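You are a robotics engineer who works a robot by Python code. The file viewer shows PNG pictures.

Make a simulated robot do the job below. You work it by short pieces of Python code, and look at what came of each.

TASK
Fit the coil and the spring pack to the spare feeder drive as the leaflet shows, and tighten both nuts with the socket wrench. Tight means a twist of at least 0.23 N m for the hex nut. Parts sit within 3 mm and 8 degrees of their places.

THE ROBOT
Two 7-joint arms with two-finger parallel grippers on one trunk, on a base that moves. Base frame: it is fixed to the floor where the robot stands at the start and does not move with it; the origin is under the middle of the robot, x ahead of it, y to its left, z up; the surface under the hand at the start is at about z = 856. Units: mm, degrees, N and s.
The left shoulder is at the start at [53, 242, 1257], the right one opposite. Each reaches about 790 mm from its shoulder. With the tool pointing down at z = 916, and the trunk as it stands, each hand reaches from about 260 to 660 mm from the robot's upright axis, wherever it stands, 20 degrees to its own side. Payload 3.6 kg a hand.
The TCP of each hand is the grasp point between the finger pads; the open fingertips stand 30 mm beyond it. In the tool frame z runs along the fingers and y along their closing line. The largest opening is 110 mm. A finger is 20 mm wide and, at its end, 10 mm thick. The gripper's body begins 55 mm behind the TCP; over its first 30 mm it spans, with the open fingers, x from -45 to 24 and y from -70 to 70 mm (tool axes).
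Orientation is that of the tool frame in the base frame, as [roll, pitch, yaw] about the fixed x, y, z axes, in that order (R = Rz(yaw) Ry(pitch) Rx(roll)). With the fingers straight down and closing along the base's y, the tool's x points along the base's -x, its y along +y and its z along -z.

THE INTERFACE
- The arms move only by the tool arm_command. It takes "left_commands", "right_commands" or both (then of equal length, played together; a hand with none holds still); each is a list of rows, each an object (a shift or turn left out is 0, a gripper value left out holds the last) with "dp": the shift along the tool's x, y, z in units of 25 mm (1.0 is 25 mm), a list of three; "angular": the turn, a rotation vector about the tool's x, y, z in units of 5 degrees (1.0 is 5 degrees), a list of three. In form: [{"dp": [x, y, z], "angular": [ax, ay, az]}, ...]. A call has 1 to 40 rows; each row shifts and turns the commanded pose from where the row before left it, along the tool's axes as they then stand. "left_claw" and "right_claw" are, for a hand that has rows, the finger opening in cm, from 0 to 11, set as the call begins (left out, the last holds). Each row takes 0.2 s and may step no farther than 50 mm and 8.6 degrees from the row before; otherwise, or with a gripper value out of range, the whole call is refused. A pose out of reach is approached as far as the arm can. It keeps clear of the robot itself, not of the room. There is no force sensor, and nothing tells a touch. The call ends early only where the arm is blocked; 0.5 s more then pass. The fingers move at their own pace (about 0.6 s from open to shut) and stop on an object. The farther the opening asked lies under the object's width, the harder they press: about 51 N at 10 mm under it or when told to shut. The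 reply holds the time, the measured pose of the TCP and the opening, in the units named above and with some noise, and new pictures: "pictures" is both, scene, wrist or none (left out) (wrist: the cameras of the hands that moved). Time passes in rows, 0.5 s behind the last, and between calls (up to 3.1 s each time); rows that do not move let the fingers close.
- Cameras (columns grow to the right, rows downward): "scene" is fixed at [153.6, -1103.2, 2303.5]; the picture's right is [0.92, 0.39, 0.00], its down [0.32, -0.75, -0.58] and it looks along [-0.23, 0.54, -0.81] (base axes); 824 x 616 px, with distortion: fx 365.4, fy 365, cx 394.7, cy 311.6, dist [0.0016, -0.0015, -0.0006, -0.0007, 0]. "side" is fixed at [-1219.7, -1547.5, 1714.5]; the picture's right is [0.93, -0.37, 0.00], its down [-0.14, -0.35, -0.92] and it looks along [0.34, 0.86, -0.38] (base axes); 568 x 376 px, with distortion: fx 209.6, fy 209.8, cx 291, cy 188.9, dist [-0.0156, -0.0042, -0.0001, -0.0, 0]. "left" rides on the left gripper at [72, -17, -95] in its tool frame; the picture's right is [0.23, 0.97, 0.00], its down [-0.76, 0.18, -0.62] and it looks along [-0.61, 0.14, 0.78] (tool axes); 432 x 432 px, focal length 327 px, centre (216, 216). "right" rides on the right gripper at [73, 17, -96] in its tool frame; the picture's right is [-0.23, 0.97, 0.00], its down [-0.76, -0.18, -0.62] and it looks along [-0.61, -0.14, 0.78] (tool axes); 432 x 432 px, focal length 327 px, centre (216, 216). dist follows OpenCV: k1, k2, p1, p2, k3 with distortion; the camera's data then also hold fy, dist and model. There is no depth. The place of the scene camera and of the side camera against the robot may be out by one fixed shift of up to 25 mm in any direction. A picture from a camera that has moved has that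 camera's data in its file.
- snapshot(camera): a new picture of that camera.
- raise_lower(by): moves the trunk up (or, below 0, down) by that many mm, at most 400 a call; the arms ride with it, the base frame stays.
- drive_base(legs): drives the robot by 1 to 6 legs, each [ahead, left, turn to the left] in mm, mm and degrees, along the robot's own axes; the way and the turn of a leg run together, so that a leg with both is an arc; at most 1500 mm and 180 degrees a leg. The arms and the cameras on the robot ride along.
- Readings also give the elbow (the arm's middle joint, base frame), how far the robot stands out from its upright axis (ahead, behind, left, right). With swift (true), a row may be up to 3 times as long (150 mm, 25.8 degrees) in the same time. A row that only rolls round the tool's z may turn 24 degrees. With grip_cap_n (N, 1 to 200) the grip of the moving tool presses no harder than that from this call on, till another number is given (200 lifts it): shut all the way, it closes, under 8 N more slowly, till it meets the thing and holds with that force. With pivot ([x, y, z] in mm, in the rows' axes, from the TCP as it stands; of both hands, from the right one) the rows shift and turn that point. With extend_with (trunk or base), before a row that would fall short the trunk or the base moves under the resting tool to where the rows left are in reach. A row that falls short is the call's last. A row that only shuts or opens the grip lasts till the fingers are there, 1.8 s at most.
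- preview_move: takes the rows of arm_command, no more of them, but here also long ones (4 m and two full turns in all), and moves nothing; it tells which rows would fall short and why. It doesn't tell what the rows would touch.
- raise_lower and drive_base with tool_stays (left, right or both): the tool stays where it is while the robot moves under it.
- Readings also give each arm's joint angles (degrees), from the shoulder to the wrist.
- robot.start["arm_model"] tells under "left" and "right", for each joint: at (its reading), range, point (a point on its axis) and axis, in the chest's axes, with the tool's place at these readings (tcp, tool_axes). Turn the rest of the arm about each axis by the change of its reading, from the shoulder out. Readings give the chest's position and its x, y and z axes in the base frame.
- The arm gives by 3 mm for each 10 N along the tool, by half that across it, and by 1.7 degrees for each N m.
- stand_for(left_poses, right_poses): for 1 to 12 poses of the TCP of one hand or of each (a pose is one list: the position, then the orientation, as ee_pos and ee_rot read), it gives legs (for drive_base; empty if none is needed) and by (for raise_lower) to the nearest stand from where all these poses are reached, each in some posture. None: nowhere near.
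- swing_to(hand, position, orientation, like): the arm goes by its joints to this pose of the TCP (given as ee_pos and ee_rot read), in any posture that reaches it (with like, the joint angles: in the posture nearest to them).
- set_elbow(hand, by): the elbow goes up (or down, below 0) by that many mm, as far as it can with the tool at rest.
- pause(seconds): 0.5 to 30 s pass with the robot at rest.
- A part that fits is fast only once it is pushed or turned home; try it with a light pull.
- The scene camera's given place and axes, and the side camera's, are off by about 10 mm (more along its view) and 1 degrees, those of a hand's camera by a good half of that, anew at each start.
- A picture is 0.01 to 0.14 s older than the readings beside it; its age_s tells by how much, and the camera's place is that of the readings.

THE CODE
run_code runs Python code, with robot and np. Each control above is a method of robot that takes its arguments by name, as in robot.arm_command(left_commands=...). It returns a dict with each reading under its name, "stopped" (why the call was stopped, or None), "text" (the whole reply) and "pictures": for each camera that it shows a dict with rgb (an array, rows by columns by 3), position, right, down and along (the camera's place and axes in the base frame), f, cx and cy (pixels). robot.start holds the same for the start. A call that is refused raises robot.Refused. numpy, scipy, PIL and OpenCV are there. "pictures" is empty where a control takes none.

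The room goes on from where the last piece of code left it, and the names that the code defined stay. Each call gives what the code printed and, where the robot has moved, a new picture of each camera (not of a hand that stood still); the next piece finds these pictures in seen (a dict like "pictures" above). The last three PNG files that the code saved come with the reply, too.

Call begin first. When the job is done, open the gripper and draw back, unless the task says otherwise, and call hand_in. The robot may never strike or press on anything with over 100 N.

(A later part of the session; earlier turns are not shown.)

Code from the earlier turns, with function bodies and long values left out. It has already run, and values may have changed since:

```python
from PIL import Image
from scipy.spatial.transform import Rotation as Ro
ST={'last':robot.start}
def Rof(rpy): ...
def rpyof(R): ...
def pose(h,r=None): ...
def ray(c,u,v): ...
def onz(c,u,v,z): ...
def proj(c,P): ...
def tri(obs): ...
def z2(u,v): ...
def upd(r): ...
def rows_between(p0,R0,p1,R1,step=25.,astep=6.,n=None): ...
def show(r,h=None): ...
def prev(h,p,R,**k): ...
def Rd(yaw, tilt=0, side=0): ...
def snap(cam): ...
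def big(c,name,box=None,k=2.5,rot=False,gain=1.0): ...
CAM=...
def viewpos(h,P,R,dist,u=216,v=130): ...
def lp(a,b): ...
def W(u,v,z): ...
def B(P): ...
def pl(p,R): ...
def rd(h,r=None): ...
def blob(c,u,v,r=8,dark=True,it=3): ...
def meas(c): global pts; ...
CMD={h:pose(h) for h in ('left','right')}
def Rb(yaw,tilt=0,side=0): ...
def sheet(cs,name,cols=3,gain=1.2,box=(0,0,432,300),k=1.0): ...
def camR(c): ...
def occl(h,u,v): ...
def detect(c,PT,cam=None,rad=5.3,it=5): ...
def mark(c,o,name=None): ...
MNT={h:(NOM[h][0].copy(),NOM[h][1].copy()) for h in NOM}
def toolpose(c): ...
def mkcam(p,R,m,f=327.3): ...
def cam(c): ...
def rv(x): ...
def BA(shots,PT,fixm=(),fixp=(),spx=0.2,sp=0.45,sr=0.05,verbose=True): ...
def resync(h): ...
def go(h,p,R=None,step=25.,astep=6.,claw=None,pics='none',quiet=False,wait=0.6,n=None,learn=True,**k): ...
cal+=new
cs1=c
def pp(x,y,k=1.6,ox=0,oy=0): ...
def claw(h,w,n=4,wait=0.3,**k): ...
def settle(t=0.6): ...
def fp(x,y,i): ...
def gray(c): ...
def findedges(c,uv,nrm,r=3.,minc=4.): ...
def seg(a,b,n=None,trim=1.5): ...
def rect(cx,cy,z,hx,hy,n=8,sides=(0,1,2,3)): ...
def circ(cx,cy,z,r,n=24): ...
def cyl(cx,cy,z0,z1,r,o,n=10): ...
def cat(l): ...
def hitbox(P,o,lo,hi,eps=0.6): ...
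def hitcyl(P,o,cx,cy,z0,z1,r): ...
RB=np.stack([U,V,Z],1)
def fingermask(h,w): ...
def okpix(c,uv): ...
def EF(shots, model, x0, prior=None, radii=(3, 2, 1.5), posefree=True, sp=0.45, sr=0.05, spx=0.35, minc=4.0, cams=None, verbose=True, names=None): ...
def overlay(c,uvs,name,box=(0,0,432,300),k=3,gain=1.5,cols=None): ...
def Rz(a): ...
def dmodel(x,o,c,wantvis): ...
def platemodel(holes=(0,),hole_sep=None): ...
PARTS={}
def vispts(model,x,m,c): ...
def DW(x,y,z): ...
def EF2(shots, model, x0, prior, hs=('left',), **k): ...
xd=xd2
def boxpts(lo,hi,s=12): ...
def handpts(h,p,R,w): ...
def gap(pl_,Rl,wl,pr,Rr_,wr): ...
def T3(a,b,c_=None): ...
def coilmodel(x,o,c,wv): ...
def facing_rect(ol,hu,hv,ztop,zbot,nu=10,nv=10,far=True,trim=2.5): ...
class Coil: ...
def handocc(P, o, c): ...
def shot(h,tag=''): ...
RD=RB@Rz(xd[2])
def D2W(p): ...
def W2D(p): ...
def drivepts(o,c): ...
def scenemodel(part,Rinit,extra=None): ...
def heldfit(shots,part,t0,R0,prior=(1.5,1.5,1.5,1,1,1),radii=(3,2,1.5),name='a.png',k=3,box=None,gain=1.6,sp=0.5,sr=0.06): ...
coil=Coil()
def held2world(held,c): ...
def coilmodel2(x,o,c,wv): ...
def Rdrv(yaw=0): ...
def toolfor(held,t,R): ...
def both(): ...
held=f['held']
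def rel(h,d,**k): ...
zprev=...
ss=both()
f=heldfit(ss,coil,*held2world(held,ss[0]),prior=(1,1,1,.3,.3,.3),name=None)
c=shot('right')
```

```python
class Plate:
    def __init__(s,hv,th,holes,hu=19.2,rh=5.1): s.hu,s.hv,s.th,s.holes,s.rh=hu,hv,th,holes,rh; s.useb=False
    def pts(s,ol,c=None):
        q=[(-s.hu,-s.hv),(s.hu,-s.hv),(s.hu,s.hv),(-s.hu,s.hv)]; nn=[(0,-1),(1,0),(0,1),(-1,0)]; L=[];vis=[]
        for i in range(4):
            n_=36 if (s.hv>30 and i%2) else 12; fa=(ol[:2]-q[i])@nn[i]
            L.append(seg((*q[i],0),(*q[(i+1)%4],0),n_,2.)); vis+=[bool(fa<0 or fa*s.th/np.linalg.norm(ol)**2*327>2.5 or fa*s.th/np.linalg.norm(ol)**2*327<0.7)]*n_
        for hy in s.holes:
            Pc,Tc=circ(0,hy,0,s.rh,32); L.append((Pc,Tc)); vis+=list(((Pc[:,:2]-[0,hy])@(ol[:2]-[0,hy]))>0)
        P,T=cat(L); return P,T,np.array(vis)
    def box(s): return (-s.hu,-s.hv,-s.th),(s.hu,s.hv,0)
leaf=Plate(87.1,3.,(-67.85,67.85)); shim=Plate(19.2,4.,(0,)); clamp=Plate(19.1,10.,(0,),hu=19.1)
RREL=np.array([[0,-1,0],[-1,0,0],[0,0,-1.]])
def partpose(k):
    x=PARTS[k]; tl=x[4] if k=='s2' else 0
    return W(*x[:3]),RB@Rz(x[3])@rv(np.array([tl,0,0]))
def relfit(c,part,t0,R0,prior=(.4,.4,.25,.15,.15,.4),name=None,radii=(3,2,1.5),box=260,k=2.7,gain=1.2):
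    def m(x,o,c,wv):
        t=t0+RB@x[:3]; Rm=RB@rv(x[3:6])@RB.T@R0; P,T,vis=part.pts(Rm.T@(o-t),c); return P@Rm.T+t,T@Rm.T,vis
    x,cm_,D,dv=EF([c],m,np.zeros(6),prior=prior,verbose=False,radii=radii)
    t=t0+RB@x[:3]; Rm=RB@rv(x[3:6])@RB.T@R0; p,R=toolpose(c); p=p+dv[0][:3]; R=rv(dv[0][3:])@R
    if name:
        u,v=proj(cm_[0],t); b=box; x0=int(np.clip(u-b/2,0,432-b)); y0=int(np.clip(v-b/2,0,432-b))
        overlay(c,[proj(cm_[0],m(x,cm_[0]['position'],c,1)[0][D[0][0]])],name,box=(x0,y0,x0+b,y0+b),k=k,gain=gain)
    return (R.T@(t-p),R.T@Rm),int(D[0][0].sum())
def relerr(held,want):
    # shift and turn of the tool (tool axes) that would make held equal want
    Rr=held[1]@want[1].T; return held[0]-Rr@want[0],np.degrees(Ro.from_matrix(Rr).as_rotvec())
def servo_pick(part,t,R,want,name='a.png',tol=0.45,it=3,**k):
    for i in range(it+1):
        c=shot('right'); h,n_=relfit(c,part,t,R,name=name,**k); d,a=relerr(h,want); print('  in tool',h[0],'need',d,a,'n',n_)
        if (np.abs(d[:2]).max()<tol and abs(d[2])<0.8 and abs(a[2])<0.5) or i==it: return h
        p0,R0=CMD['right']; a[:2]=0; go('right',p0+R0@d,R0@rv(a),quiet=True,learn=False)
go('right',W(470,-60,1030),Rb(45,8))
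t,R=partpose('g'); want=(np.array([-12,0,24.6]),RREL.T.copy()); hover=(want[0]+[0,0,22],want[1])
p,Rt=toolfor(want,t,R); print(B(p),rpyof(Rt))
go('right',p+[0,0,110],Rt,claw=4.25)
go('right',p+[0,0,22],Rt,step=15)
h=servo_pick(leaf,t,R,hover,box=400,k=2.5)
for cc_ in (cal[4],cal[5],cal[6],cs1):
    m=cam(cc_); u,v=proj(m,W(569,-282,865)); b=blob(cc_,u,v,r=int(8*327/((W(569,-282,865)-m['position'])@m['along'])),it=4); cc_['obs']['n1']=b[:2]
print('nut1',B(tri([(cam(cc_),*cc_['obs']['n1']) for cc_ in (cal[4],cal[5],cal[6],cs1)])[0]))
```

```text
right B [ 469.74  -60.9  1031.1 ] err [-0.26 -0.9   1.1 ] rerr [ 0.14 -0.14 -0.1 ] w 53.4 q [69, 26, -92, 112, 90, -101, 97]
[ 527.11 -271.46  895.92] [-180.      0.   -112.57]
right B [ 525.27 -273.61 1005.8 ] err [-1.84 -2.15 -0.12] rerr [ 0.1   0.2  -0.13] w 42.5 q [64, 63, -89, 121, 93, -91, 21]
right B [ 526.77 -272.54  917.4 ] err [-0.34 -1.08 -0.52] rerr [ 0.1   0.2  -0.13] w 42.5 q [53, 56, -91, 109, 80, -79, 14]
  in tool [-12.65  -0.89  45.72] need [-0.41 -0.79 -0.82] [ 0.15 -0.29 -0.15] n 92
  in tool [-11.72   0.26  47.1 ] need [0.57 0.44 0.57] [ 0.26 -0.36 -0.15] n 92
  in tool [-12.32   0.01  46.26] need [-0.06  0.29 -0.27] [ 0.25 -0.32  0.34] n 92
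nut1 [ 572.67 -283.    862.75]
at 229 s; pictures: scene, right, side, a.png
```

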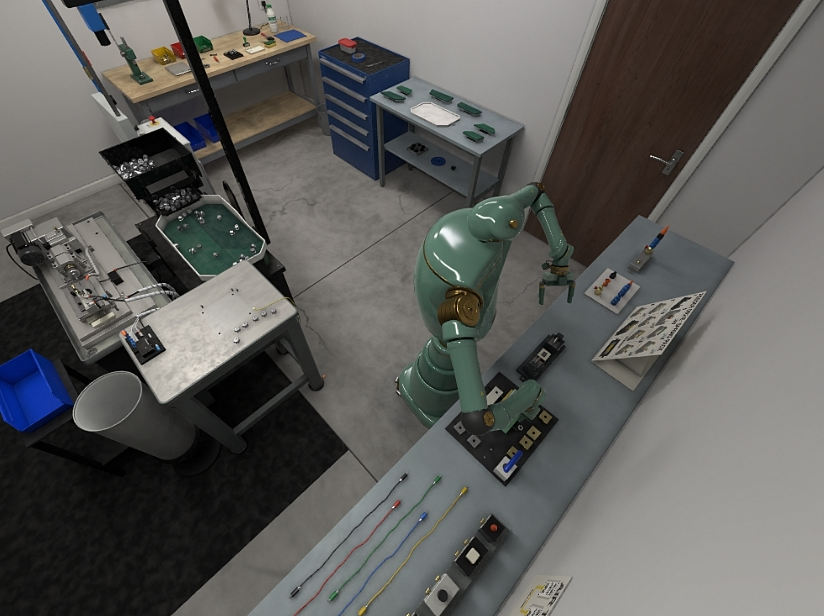

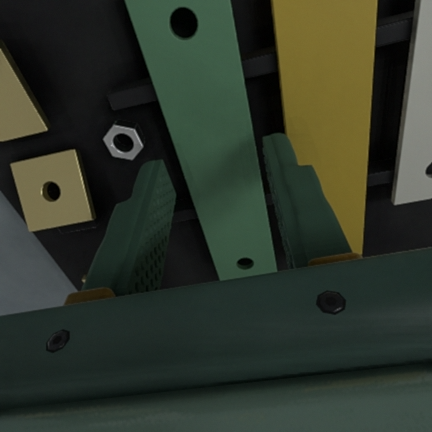

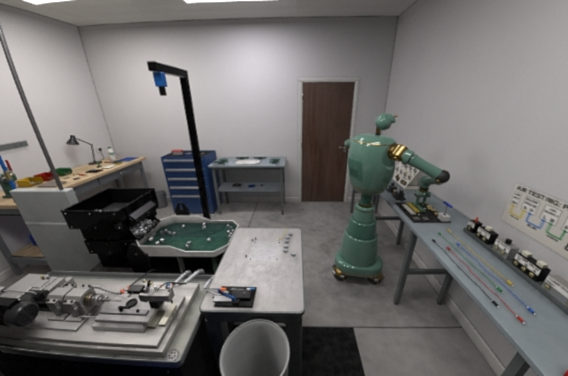

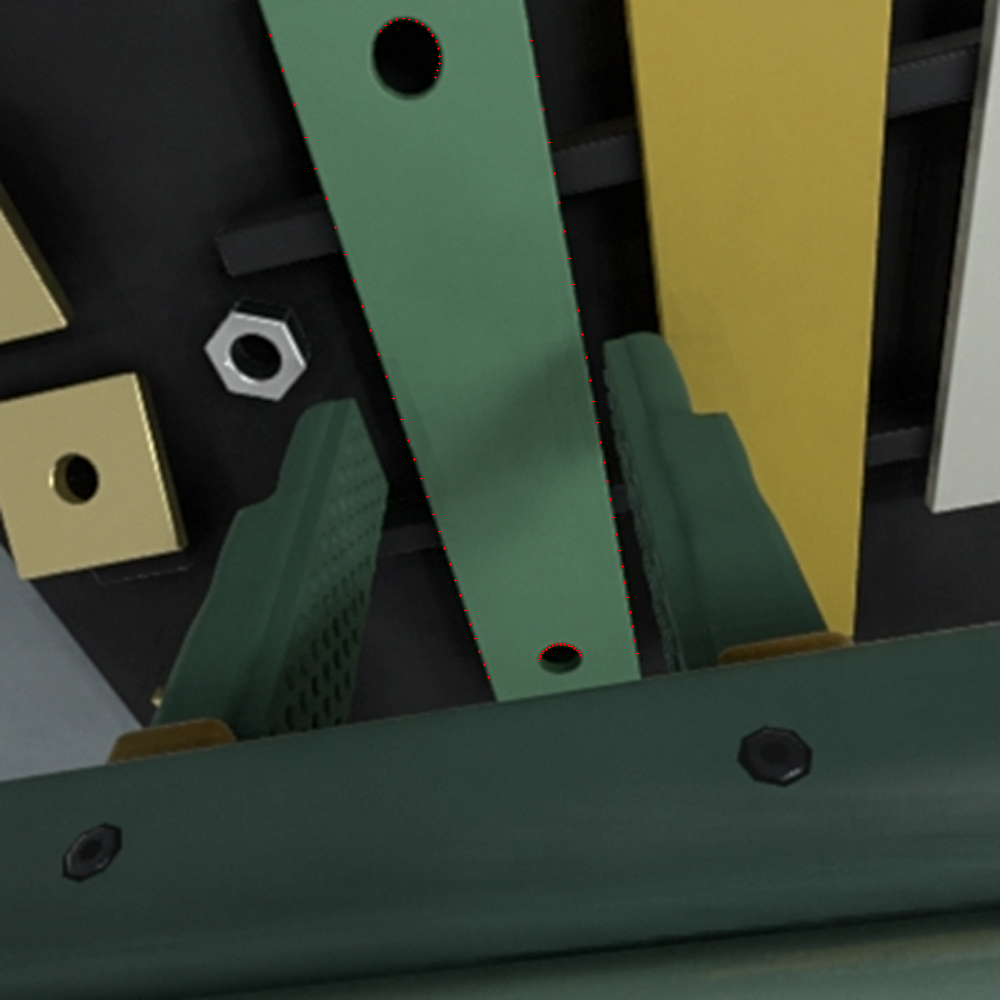

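```python
def tool_rel(h,d,**k):
    k.setdefault('learn',False); p0,R0=CMD[h]; return go(h,p0+R0@np.array(d,float),**k)
tool_rel('right',[0,0.1,h[0][2]-24.6],step=4)
c=shot('right'); h,n_=relfit(c,leaf,t,R); print(h[0],relerr(h,want))
claw('right',0,n=8,grip_cap_n=45)
c=shot('right'); h,n_=relfit(c,leaf,t,R); print(h[0],relerr(h,want))
rel('right',[0,0,15],step=4)
rel('right',[0,0,60],step=15)
c=shot('right'); h,n_=relfit(c,leaf,*held2world(h,c),prior=(.3,.3,.3,1,.5,.5),name='a.png',box=400,k=2.5); print(h[0],relerr(h,want)); held=h
```

```text
right B [ 527.5  -272.23  897.1 ] err [ 0.18 -0.5   0.64] rerr [ 0.09  0.18 -0.01] w 42.5 q [51, 55, -91, 105, 78, -76, 12]
[-11.71  -0.59  25.86] (array([ 0.28, -0.39,  1.26]), array([0.28, 0.02, 0.4 ]))
right width 36.9 None
[-11.81   0.04  25.89] (array([0.13, 0.22, 1.26]), array([0.19, 0.15, 0.48]))
right B [ 527.04 -272.42  910.2 ] err [-0.28 -0.7  -1.26] rerr [ 0.09  0.18 -0.01] w 36.9 q [53, 56, -91, 108, 79, -78, 13]
right B [ 526.39 -271.4   971.6 ] err [-0.94  0.33  0.14] rerr [ 0.09  0.18 -0.01] w 36.9 q [59, 60, -89, 116, 87, -86, 18]
[-11.72   0.05  26.36] (array([0.17, 0.46, 1.71]), array([0.73, 0.26, 0.46]))
at 237 s; pictures: scene, right, side, a.png
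```

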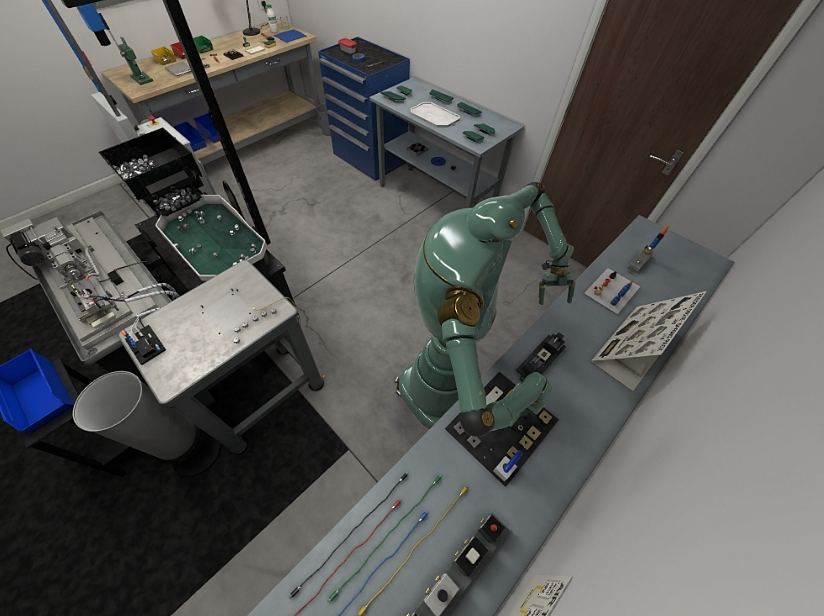

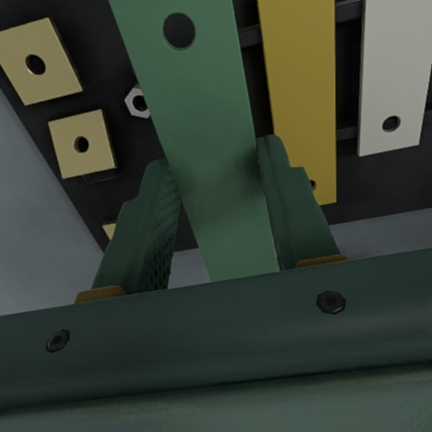

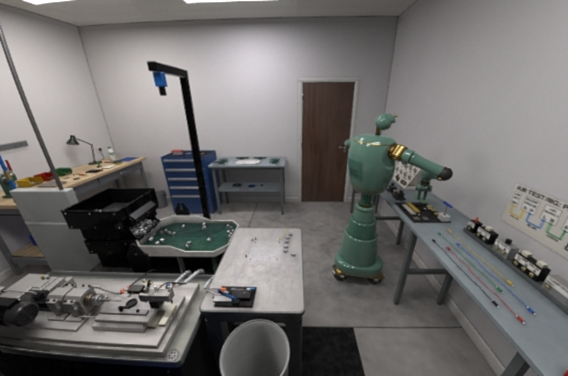

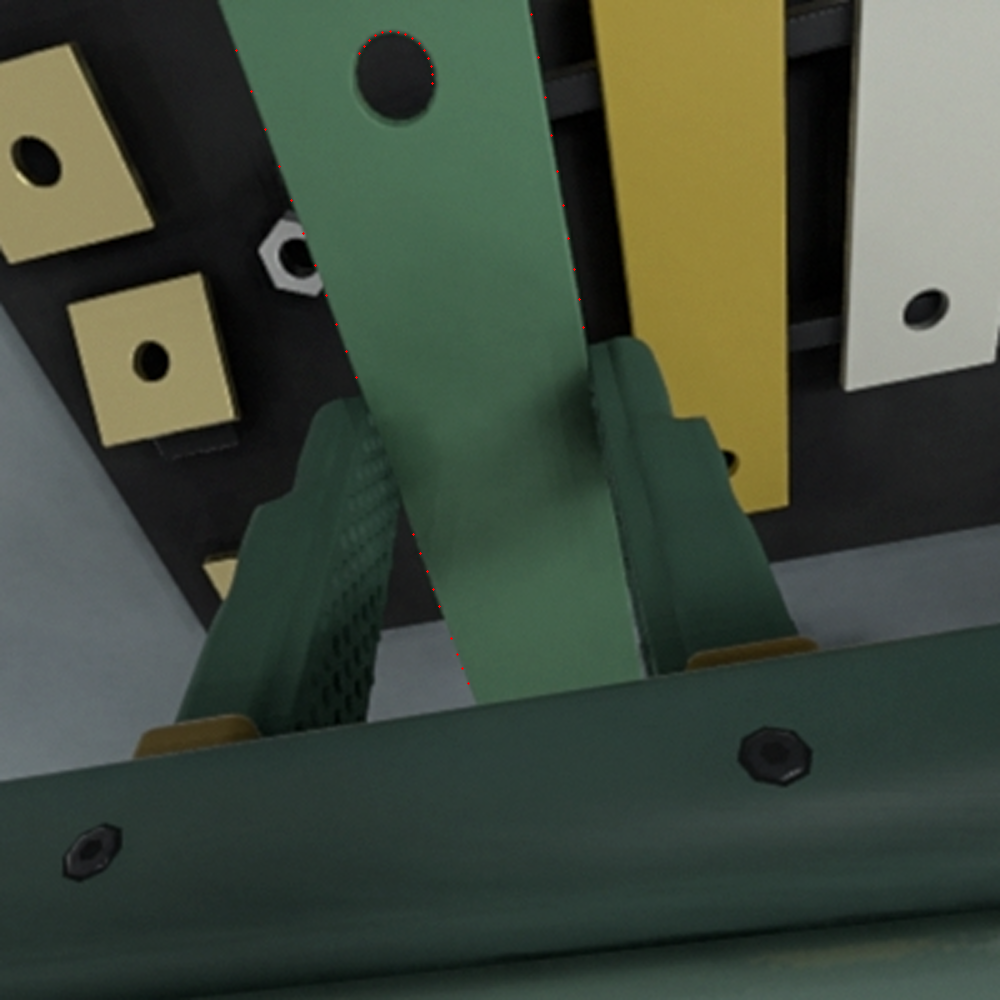

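```python
ZT=xd[7]; HALF=xd[3]
p,Rt=toolfor(held,D2W([0,0,ZT+3+15]),RD); print(B(p))
rel('right',[0,0,55],step=20,learn=True)
go('right',p+[0,0,30],Rt,step=25)
go('right',p,Rt,step=10)
def leftpose(tgt,yaw,tilt,rposes,v=125,u=216,g=30):
    Rl=Rb(yaw,tilt)
    for dist in range(190,400,10):
        pl_=viewpos('left',tgt,Rl,dist+0.,u=u,v=v)
        gp=min(gap(pl_,Rl,110,a,b,50) for a,b in rposes)
        if gp>g: break
    return pl_,Rl,dist,gp
CAM['left']['p']=MNT['left'][0]
rps=[(p+[0,0,dz],Rt) for dz in (40,0,-30,-60)]
for yaw,tilt in [(-35,38),(-45,38),(-55,38),(-45,25),(-45,50)]:
    a=leftpose(D2W([0,35,945]),yaw,tilt,rps); print(yaw,tilt,B(a[0]),a[2:])
```

```text
[457.78  22.14 999.06]
right B [ 525.97 -272.45 1025.7 ] err [-1.36 -0.72 -0.76] rerr [ 0.09  0.08 -0.01] w 36.9 q [65, 63, -87, 123, 96, -94, 22]
right B [ 457.37   20.43 1028.2 ] err [-0.4  -1.7  -0.86] rerr [-0.06 -0.23 -0.3 ] w 36.9 q [73, 9, -92, 90, 103, -102, 47]
right B [457.64  22.61 997.7 ] err [-0.13  0.48 -1.36] rerr [-0.06 -0.23 -0.3 ] w 36.9 q [69, 8, -93, 87, 98, -99, 44]
-35 38 [ 360.89  127.06 1052.43] (280, np.float64(32.28951224552274))
-45 38 [ 372.44  142.86 1052.43] (280, np.float64(35.20306510575835))
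-55 38 [ 392.25  149.82 1047.52] (270, np.float64(34.97306376483738))
-45 25 [ 374.12  137.41 1095.09] (310, np.float64(35.56354668247893))
-45 50 [ 373.06  144.75 1020.78] (260, np.float64(32.41255173756878))
at 244 s; pictures: scene, right, side
```

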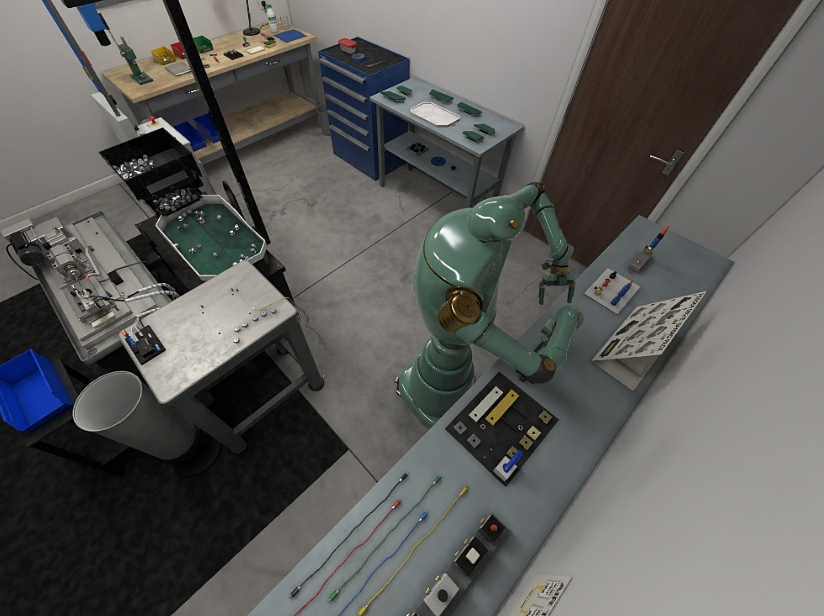

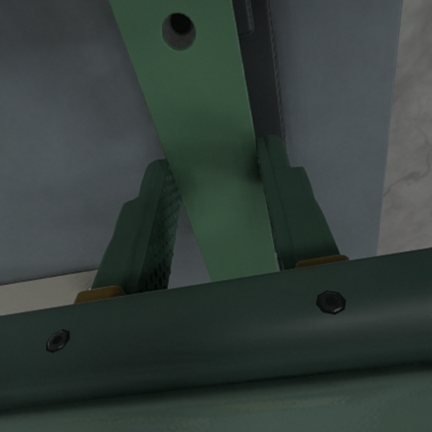

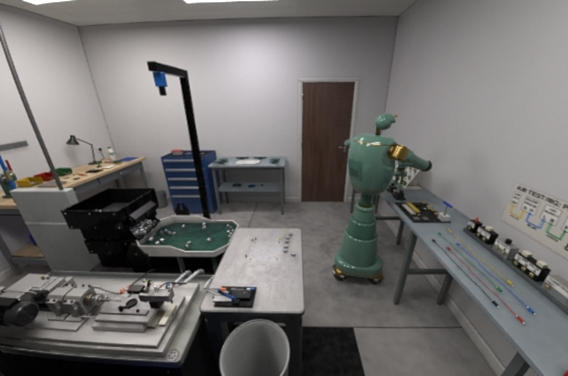

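```python
PL=leftpose(D2W([0,25,945]),-38,40,rps,v=110); print(PL[2:])
go('left',PL[0],PL[1],step=15)
p,Rt=toolfor(held,D2W([0,0,ZT+3+3]),RD)
go('right',p,Rt,step=4,learn=False)
ss=both(); f=heldfit(ss,leaf,*held2world(held,ss[0]),prior=(1,1,1,.3,.3,.3),box=330,k=2.1); print(f['held'][0])
def ringpts(center,R,r,n=40): P,_=circ(0,0,0,r,n); return P@R.T+center
def closeup(ss,f,part,name='b.png',half=36,k=9,gain=1.8):
    ims=[]
    for c,m in zip(ss,f['cams']):
        for hy in part.holes:
            hc=f['t']+f['R']@np.array([0,hy,0]); sgn=np.sign(W2D(hc)[1]); u,v=proj(m,hc)
            if not(10<u<420 and 5<v<250): continue
            x0=int(np.clip(u-half,0,432-2*half)); y0=int(np.clip(v-half,0,432-2*half))
            ims.append(overlay(c,[proj(m,ringpts(hc,f['R'],5.3,16)),proj(m,ringpts(D2W([0,sgn*HALF,ZT]),RD,4.3,16))],None,box=(x0,y0,x0+2*half,y0+2*half),k=k if len(part.holes)==1 else 6,gain=gain))
    Image.fromarray(np.hstack(ims)).save(name)
closeup(ss,f,leaf)
```

```text
(290, np.float64(36.49513279988719))
left B [ 358.51  129.47 1063.7 ] err [-1.17  1.84  0.09] rerr [-0.49 -0.13 -0.16] w 109.9 q [50, 67, -78, 134, 67, -49, 22]
right B [457.63  20.87 988.  ] err [-0.15 -1.27  0.94] rerr [-0.06 -0.23 -0.3 ] w 36.9 q [68, 8, -94, 86, 97, -98, 42]
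part [  0.56  -0.7  962.03] rot [-0.02  0.35 -0.17] n [42, 207] dv [[0.8, -0.0, 1.3], [0.1, -0.9, -0.3]]
[-11.89   0.03  26.94]
at 248 s; pictures: scene, right, left, side, a.png, b.png
```

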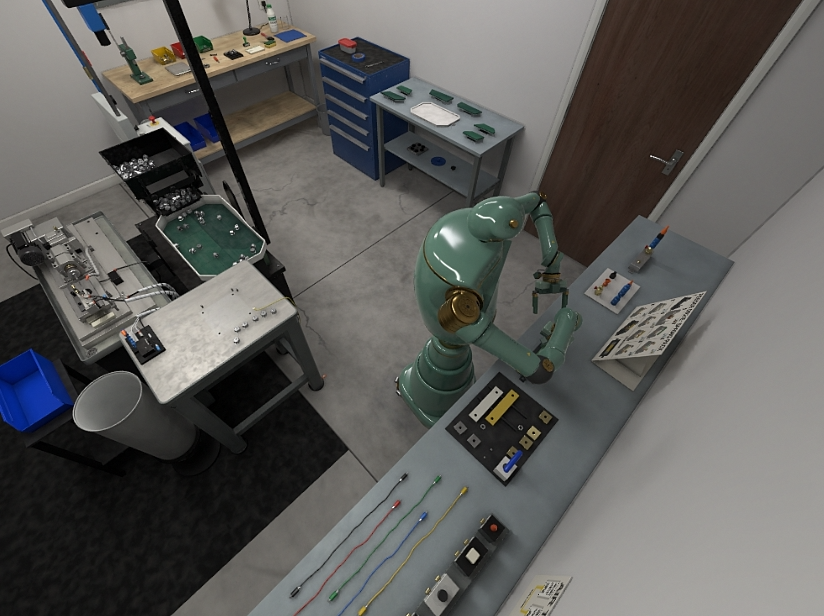

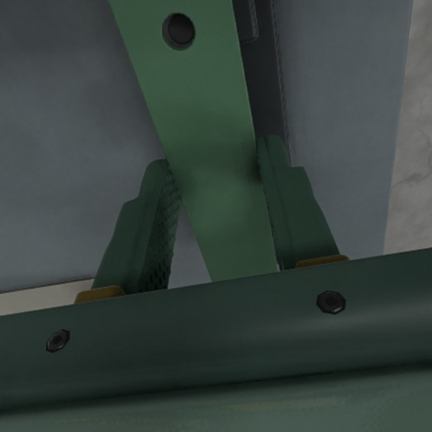

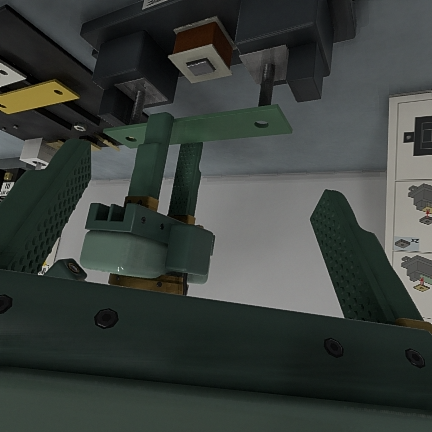

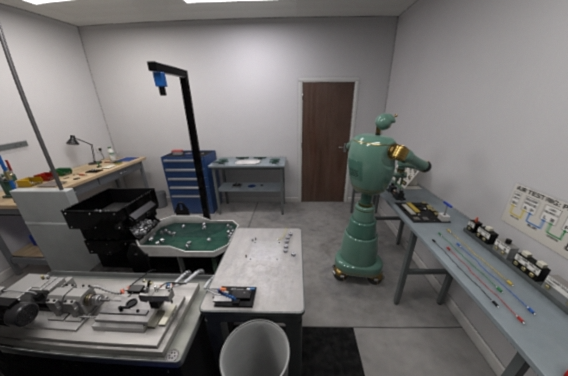

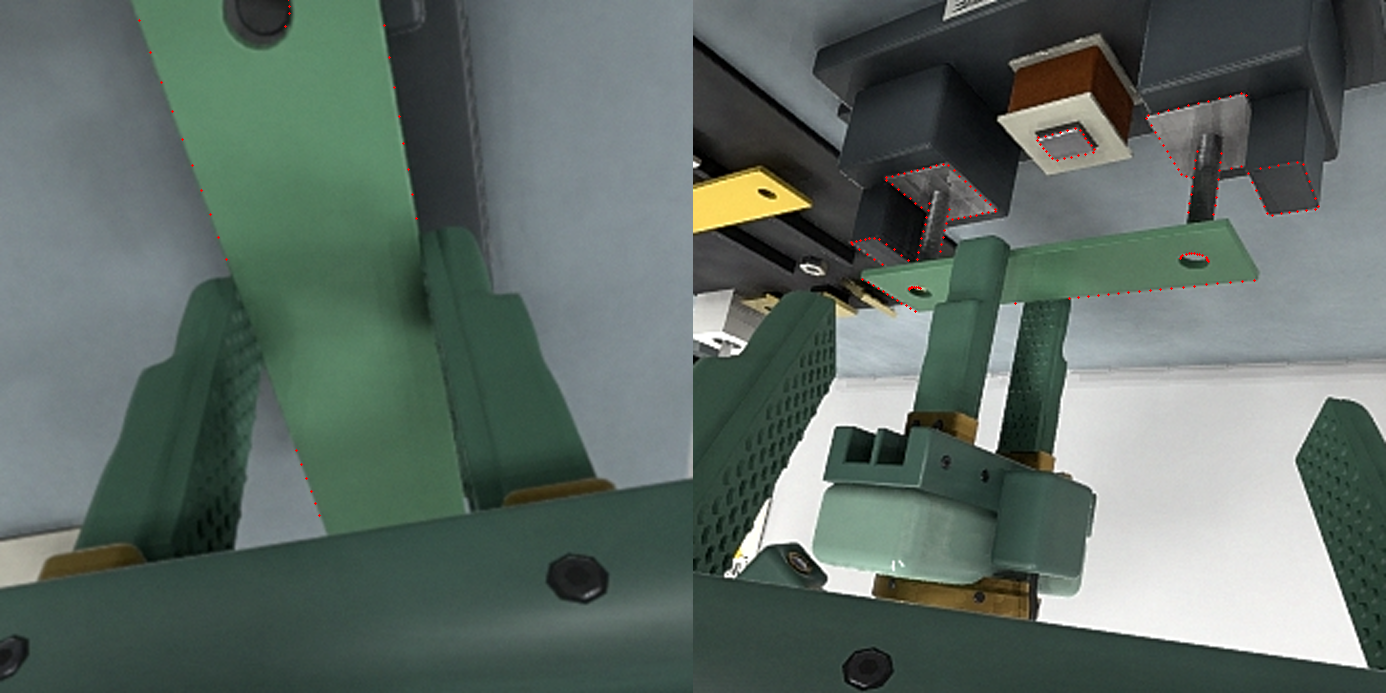

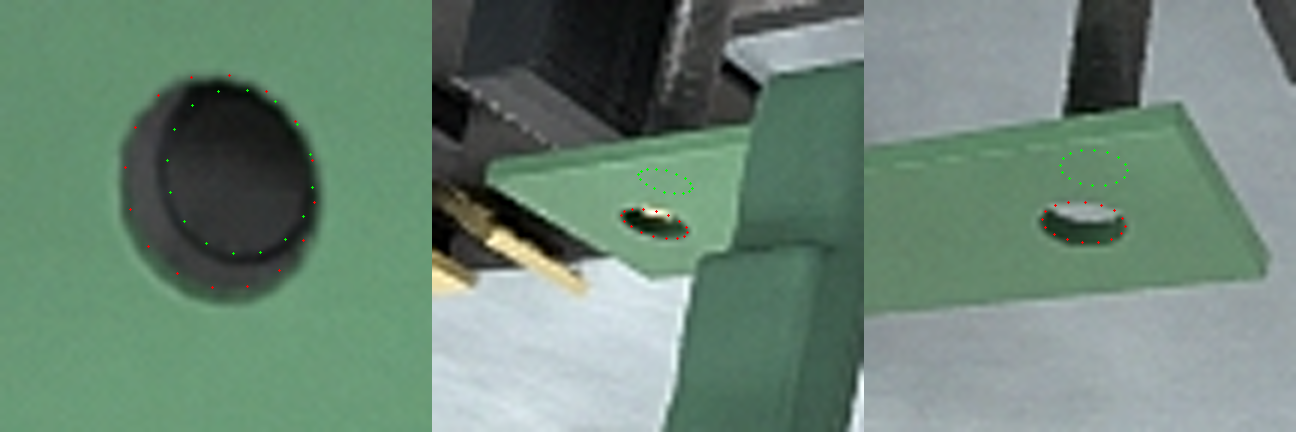

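```python
def holefit(c,m,center,R,r0,name=None,rad=3):
    def md(x,o,c,wv):
        P,T=circ(x[0],x[1],0,x[2],48); return P@R.T+center,T@R.T,np.ones(48,bool)
    x,_,D,_=EF([c],md,[0,0,r0],prior=[2,2,1],posefree=False,cams=[m],radii=(rad,2,1.5),verbose=False,minc=2.)
    return x,D[0][1]
hc=f['t']+f['R']@[0,-67.85,0]
x,e=holefit(ss[0],f['cams'][0],hc,f['R'],5.5); print('hole',x)
x2,e2=holefit(ss[0],f['cams'][0],D2W([0,-HALF,ZT]),RD,4.3,rad=1.5); print('tip',x2)
x3,e3=holefit(ss[1],f['cams'][1],f['t']+f['R']@[0,67.85,0],f['R'],5.5,rad=1.5); print('holeB',x3)
overlay(ss[0],[e,e2],'a.png',box=(150,2,210,62),k=14,gain=2.2)
# linear-light profile across the leaf for true width
print(ss[0]['rgb'][31,156:202].mean(1).round())
```

```text
hole [0.25 0.48 5.61]
tip [ 0.42 -0.12  4.62]
holeB [ 0.64 -0.3   5.47]
[66. 68. 67. 68. 72. 68. 42. 37. 41. 40. 41. 39. 32. 27. 31. 32. 32. 32. 30. 32. 30. 29. 29. 29. 29. 29. 28. 27. 28. 28. 27. 26. 25. 24. 24. 22. 20. 17. 28.
 51. 67. 70. 69. 67. 68. 69.]
at 248 s; pictures: a.png
```

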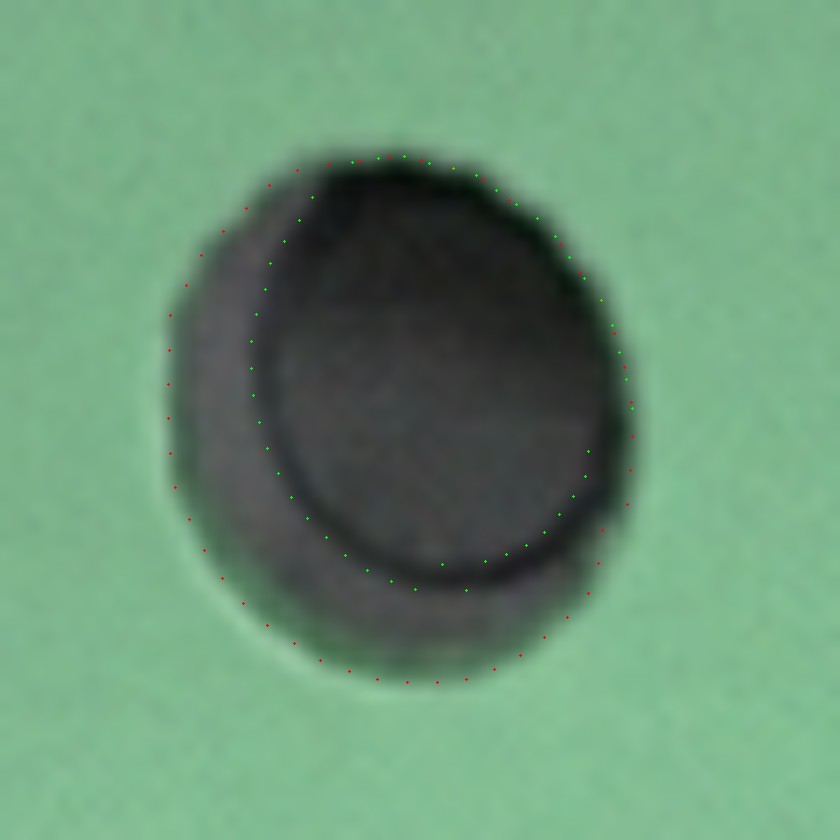

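```python
class Plate:
    def __init__(s,hv,th,holes,hu=19.1,rh=5.55): s.hu,s.hv,s.th,s.holes,s.rh=hu,hv,th,holes,rh
    def pts(s,ol,c=None):
        q=[(-s.hu,-s.hv),(s.hu,-s.hv),(s.hu,s.hv),(-s.hu,s.hv)]; nn=[(0,-1),(1,0),(0,1),(-1,0)]; L=[];vis=[]
        for i in range(4):
            n_=36 if (s.hv>30 and i%2) else 12; fa=(ol[:2]-q[i])@nn[i]; px=fa*s.th/np.linalg.norm(ol)**2*327
            L.append(seg((*q[i],0),(*q[(i+1)%4],0),n_,2.)); vis+=[bool(px>3 or px<0.7)]*n_
            L.append(seg((*q[i],-s.th),(*q[(i+1)%4],-s.th),n_,2.)); vis+=[bool(px>3)]*n_
        for hy in s.holes:
            Pc,Tc=circ(0,hy,0,s.rh,32); L.append((Pc,Tc)); vis+=[True]*32
        P,T=cat(L); return P,T,np.array(vis)
    def box(s): return (-s.hu,-s.hv,-s.th),(s.hu,s.hv,0)
leaf=Plate(87.0,3.,(-67.85,67.85)); shim=Plate(19.1,4.,(0,)); clamp=Plate(19.1,10.,(0,))
def tipfit(c,m,sgn,f,part):
    # stud tip seen through the hole by the right camera: offset of the hole from the stud, drive axes
    hy=min(part.holes,key=lambda y:abs(W2D(f['t']+f['R']@[0,y,0])[1]-sgn*HALF)); hc=f['t']+f['R']@[0,hy,0]
    xh,eh=holefit(c,m,hc,f['R'],part.rh,rad=2); hc=hc+f['R']@[xh[0],xh[1],0]
    ctr=D2W([0,sgn*HALF,ZT-0.4]); o=m['position']
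    def md(x,o_,c,wv):
        P,T=circ(x[0],x[1],0,x[2],64); P=P@RD.T+ctr; vis=None
        if wv:
            vis=np.ones(64,bool)
            for dz in (0,part.th):
                z=hc[2]-dz; Q=o+(P-o)*((z-o[2])/(P[:,2]-o[2]))[:,None]; h0=hc-[0,0,dz]
                vis&=np.linalg.norm(Q-h0,axis=1)<part.rh-0.55
        return P,T@RD.T,vis
    x,_,D,_=EF([c],md,[0,0,4.7],prior=[1,1,.08],posefree=False,cams=[m],radii=(2.5,2,1.5),verbose=False,minc=1.5,spx=0.1)
    return W2D(hc)[:2]-[x[0],sgn*HALF+x[1]],int(D[0][0].sum()),eh,D[0][1]
f=heldfit(ss,leaf,*held2world(held,ss[0]),prior=(1,1,1,.3,.3,.3),name=None); print(f['held'][0]); held=f['held']
print(tipfit(ss[0],f['cams'][0],-1,f,leaf)[:2])
def correct(f,target,R=None,gain=1.0,dz=0.,rot=True,step=3):
    # move the held part from its seen pose to the target (drive axes)
    R=RD if R is None else R
    p0,R0=CMD['right']; dR=R@f['R'].T if rot else np.eye(3)
    tgt=D2W(target); pt=f['tool'][0]; pn=tgt+dR@(pt-f['t'])
    return go('right',p0+gain*(pn-pt),dR@R0,step=step,learn=False,quiet=True)
for i in range(3):
    correct(f,[0,0,ZT+3+2.0])
    ss=both(); f=heldfit(ss,leaf,*held2world(held,ss[0]),prior=(1,1,1,.3,.3,.3),name=None); tf_=tipfit(ss[0],f['cams'][0],-1,f,leaf); print(tf_[:2])
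    if np.abs(W2D(f['t'])[:2]).max()<0.3: break
closeup(ss,f,leaf)
```

```text
part [  0.66  -0.62 962.3 ] rot [0.14 1.12 0.02] n [61, 233] dv [[0.9, -0.3, 0.1], [0.0, -0.8, -0.2]]
[-12.22   0.19  25.57]
(array([ 0.47, -0.27]), 33)
part [  0.08   0.34 960.86] rot [0.17 0.59 0.03] n [61, 226] dv [[-0.2, -0.7, 0.3], [-0.1, -1.0, 0.0]]
(array([-0.1 ,  0.66]), 30)
part [ -0.28  -0.12 959.33] rot [0.24 0.59 0.01] n [60, 225] dv [[-0.5, -1.0, 0.6], [-0.1, -1.0, -0.1]]
(array([-0.31,  0.04]), 34)
at 250 s; pictures: scene, right, side, b.png
```

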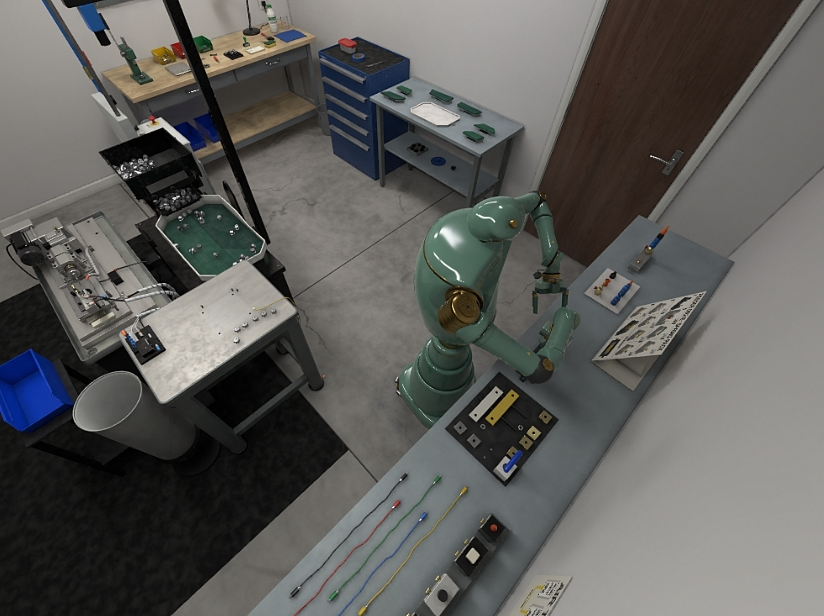

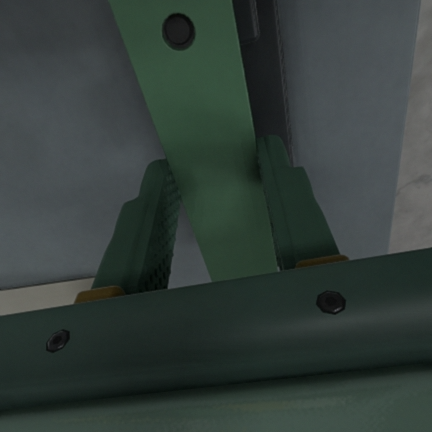

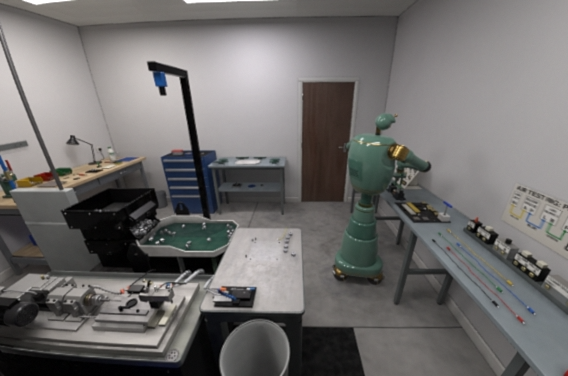

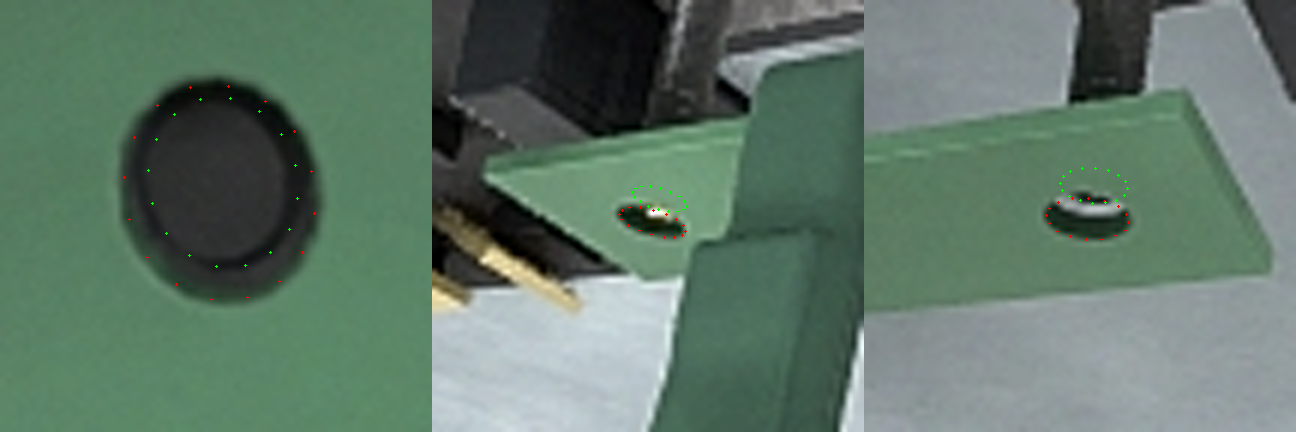

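```python
held=f['held']
rel('right',[0.25,0,-4.5],step=1)
ss=both(); f=heldfit(ss,leaf,*held2world(held,ss[0]),prior=(1,1,1,.6,.3,.3),name=None); print(f['held'][0]); closeup(ss,f,leaf)
```

```text
right B [456.59  22.28 978.6 ] err [ 0.08 -0.26 -0.39] rerr [ 0.16  0.07 -0.15] w 36.9 q [67, 7, -94, 85, 94, -97, 43]
part [ -0.28  -0.05 954.15] rot [ 0.14  0.28 -0.01] n [29, 181] dv [[-0.1, 0.1, 1.0], [-0.1, -0.9, 0.1]]
[-11.43   0.18  25.55]
at 252 s; pictures: scene, right, side, b.png
```

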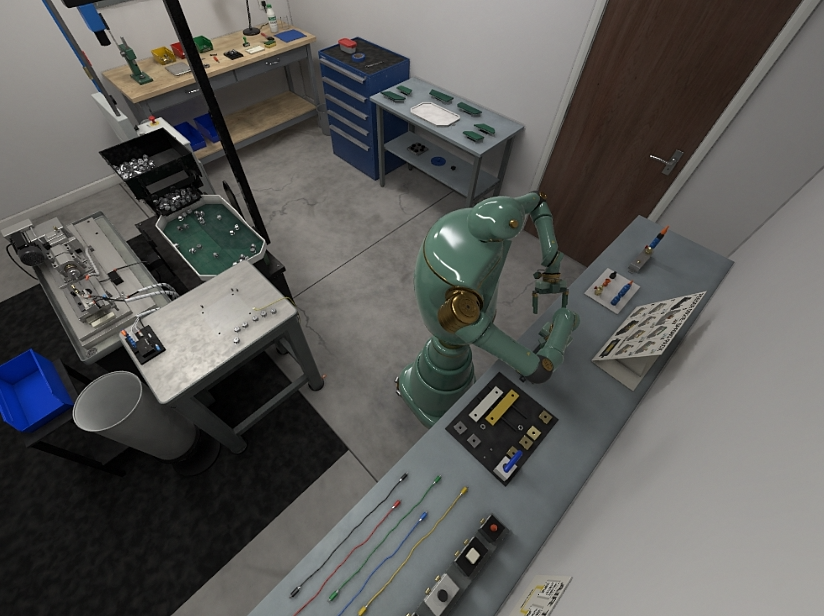

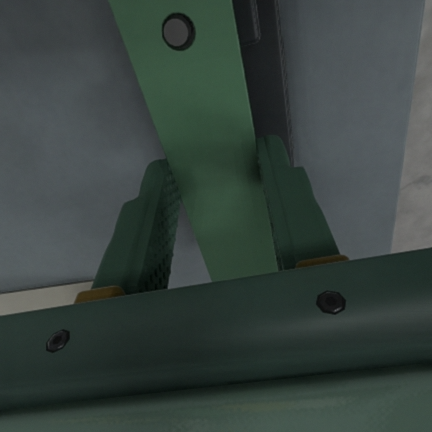

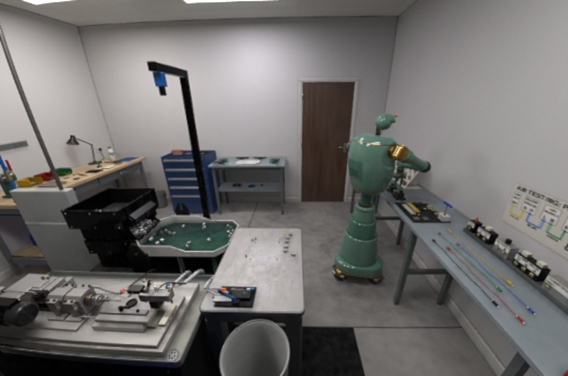

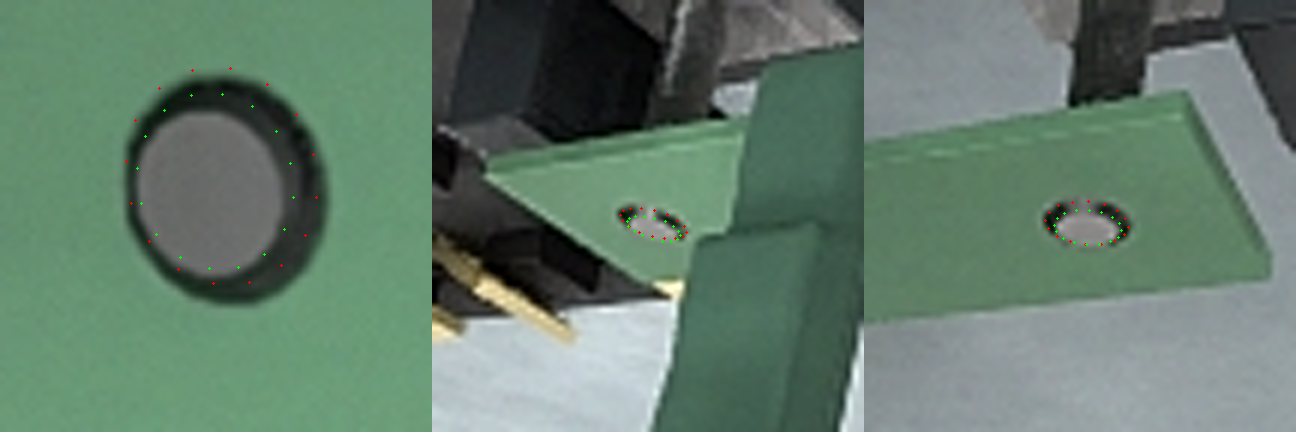

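```python
def slide(part,held,zs,sgn=0,maxlag=1.6,prior=(1,1,1,.6,.3,.3),f=None,gain=0.5,R=None):
    for zt in zs:
        q=W2D(f['t']); dxy=np.clip(-gain*(q[:2]-[0,sgn*HALF]),-0.5,0.5)
        rel('right',[dxy[0],dxy[1],zt-q[2]],step=2.5,quiet=True)
        ss=both(); f=heldfit(ss,part,*held2world(held,ss[0]),prior=prior,name=None)
        lag=W2D(f['t'])[2]-zt; print('   to',zt,'lag',round(lag,2),'held',f['held'][0],'armlag',round(pose('right')[0][2]-CMD['right'][0][2],1))
        if lag>maxlag: print('   BLOCKED?'); break
    return ss,f
ss,f=slide(leaf,held,[945,938,927,917],f=f)
heldfit(ss,leaf,*held2world(held,ss[0]),prior=(1,1,1,.6,.3,.3),box=330,k=2.1);
```

```text
part [ -0.24   1.06 944.89] rot [0.23 0.45 0.25] n [42, 180] dv [[0.6, -0.4, 0.7], [-0.2, -0.7, 0.2]]
   to 945 lag -0.11 held [-12.3    0.4   24.93] armlag -0.4
part [ -0.31   0.   938.03] rot [0.27 0.2  0.13] n [39, 173] dv [[0.1, 0.3, 0.1], [-0.1, -0.8, 0.1]]
   to 938 lag 0.03 held [-12.01   0.35  24.73] armlag -0.7
part [  0.06   0.07 927.22] rot [0.21 0.29 0.11] n [38, 173] dv [[-0.1, -0.2, -0.6], [0.1, -1.0, 0.2]]
   to 927 lag 0.22 held [-11.76   0.55  23.79] armlag -0.4
part [ -0.01  -0.08 917.79] rot [0.18 0.33 0.02] n [37, 147] dv [[-0.5, -0.6, 0.0], [-0.1, -0.7, 0.3]]
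   to 917 lag 0.79 held [-11.58   0.25  24.72] armlag 0.2
part [ -0.01  -0.08 917.79] rot [0.18 0.33 0.02] n [37, 147] dv [[-0.5, -0.6, 0.0], [-0.1, -0.7, 0.3]]
at 259 s; pictures: scene, right, side, a.png
```

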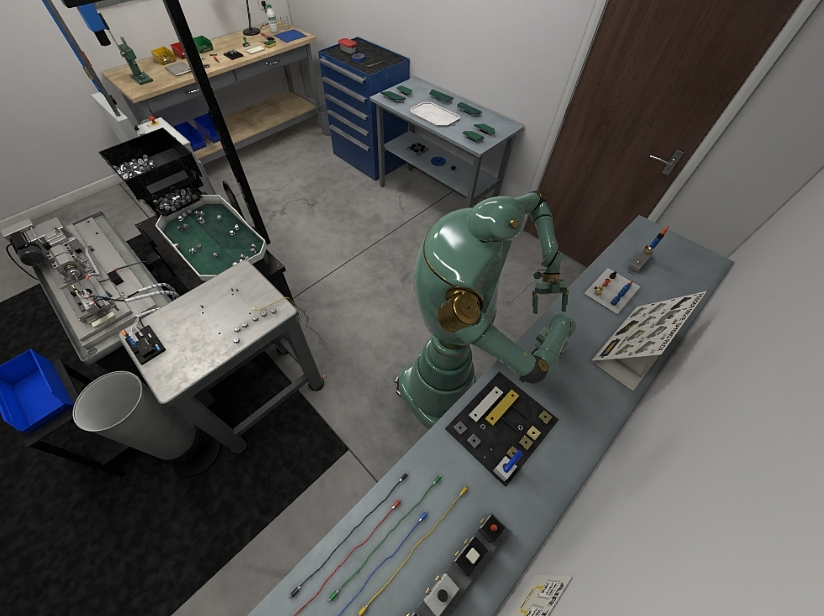

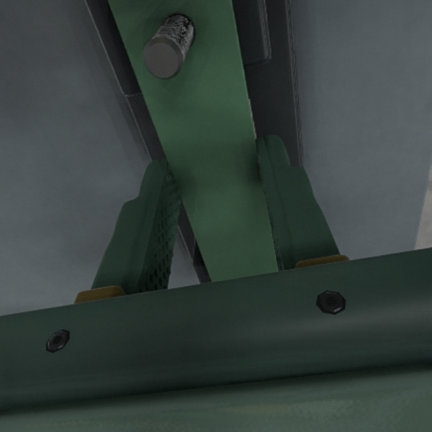

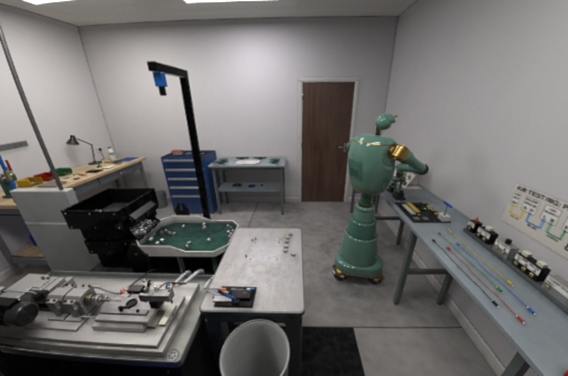

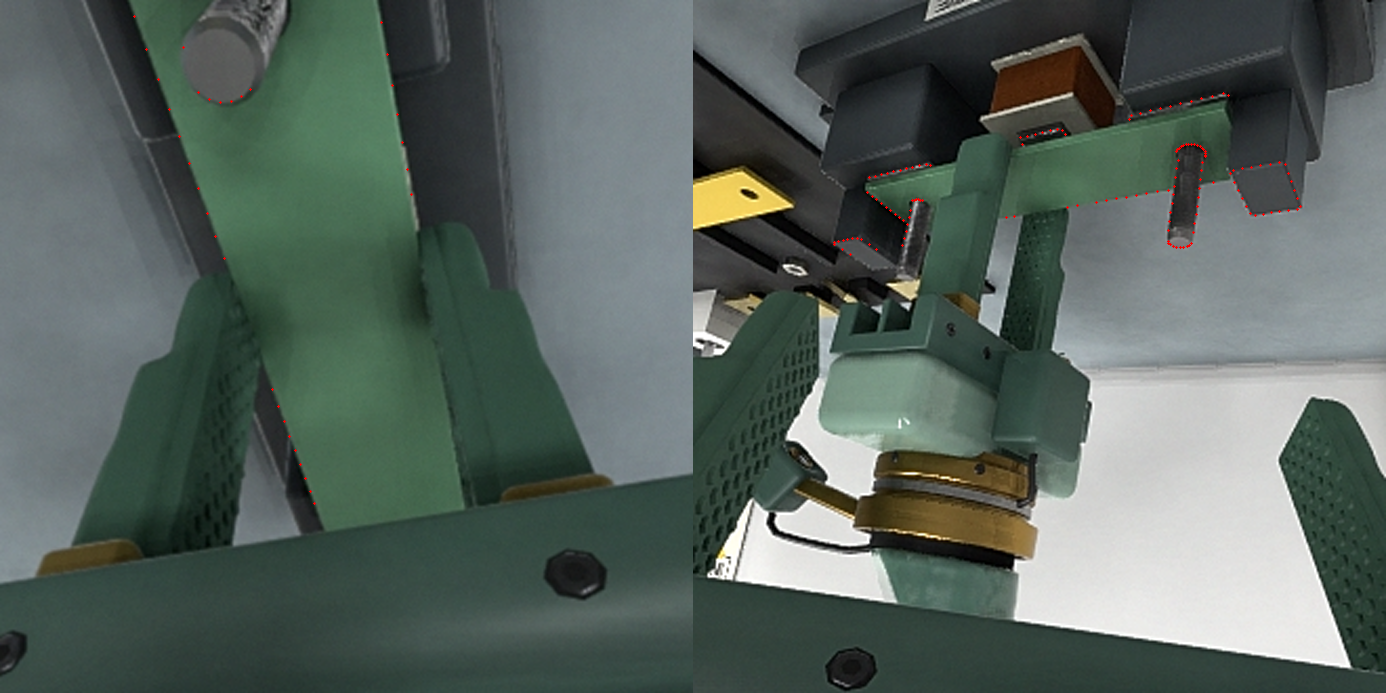

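```python
ss,f=slide(leaf,held,[913.4],f=f)
claw('right',46,n=5,grip_cap_n=200)
rel('right',[0,0,20],step=5)
rel('right',[0,0,85],step=20,learn=True)
ss=both(); fg=heldfit(ss,leaf,D2W([0,0,914.4]),RD,prior=(1,1,1,.3,.3,.3),box=330,k=2.1)
```

```text
part [ -0.27  -0.1  915.71] rot [0.14 0.72 0.05] n [37, 118] dv [[-0.0, -0.1, 0.3], [0.0, -0.6, 0.5]]
   to 913.4 lag 2.31 held [-11.7    0.18  24.88] armlag 3.0
   BLOCKED?
right width 45.8 None
right B [457.86  23.14 958.1 ] err [0.95 1.07 0.78] rerr [-0.24 -0.03 -0.05] w 45.8 q [65, 6, -95, 82, 92, -95, 41]
right B [ 457.34   20.53 1040.8 ] err [ 0.43 -1.54 -1.52] rerr [-0.24  0.07 -0.15] w 45.8 q [75, 8, -93, 92, 104, -103, 49]
part [ -0.38   0.19 915.99] rot [0.1  0.15 0.06] n [126, 167] dv [[0.0, 0.6, 0.1], [-0.1, -0.7, 0.3]]
at 266 s; pictures: scene, right, side, a.png
```

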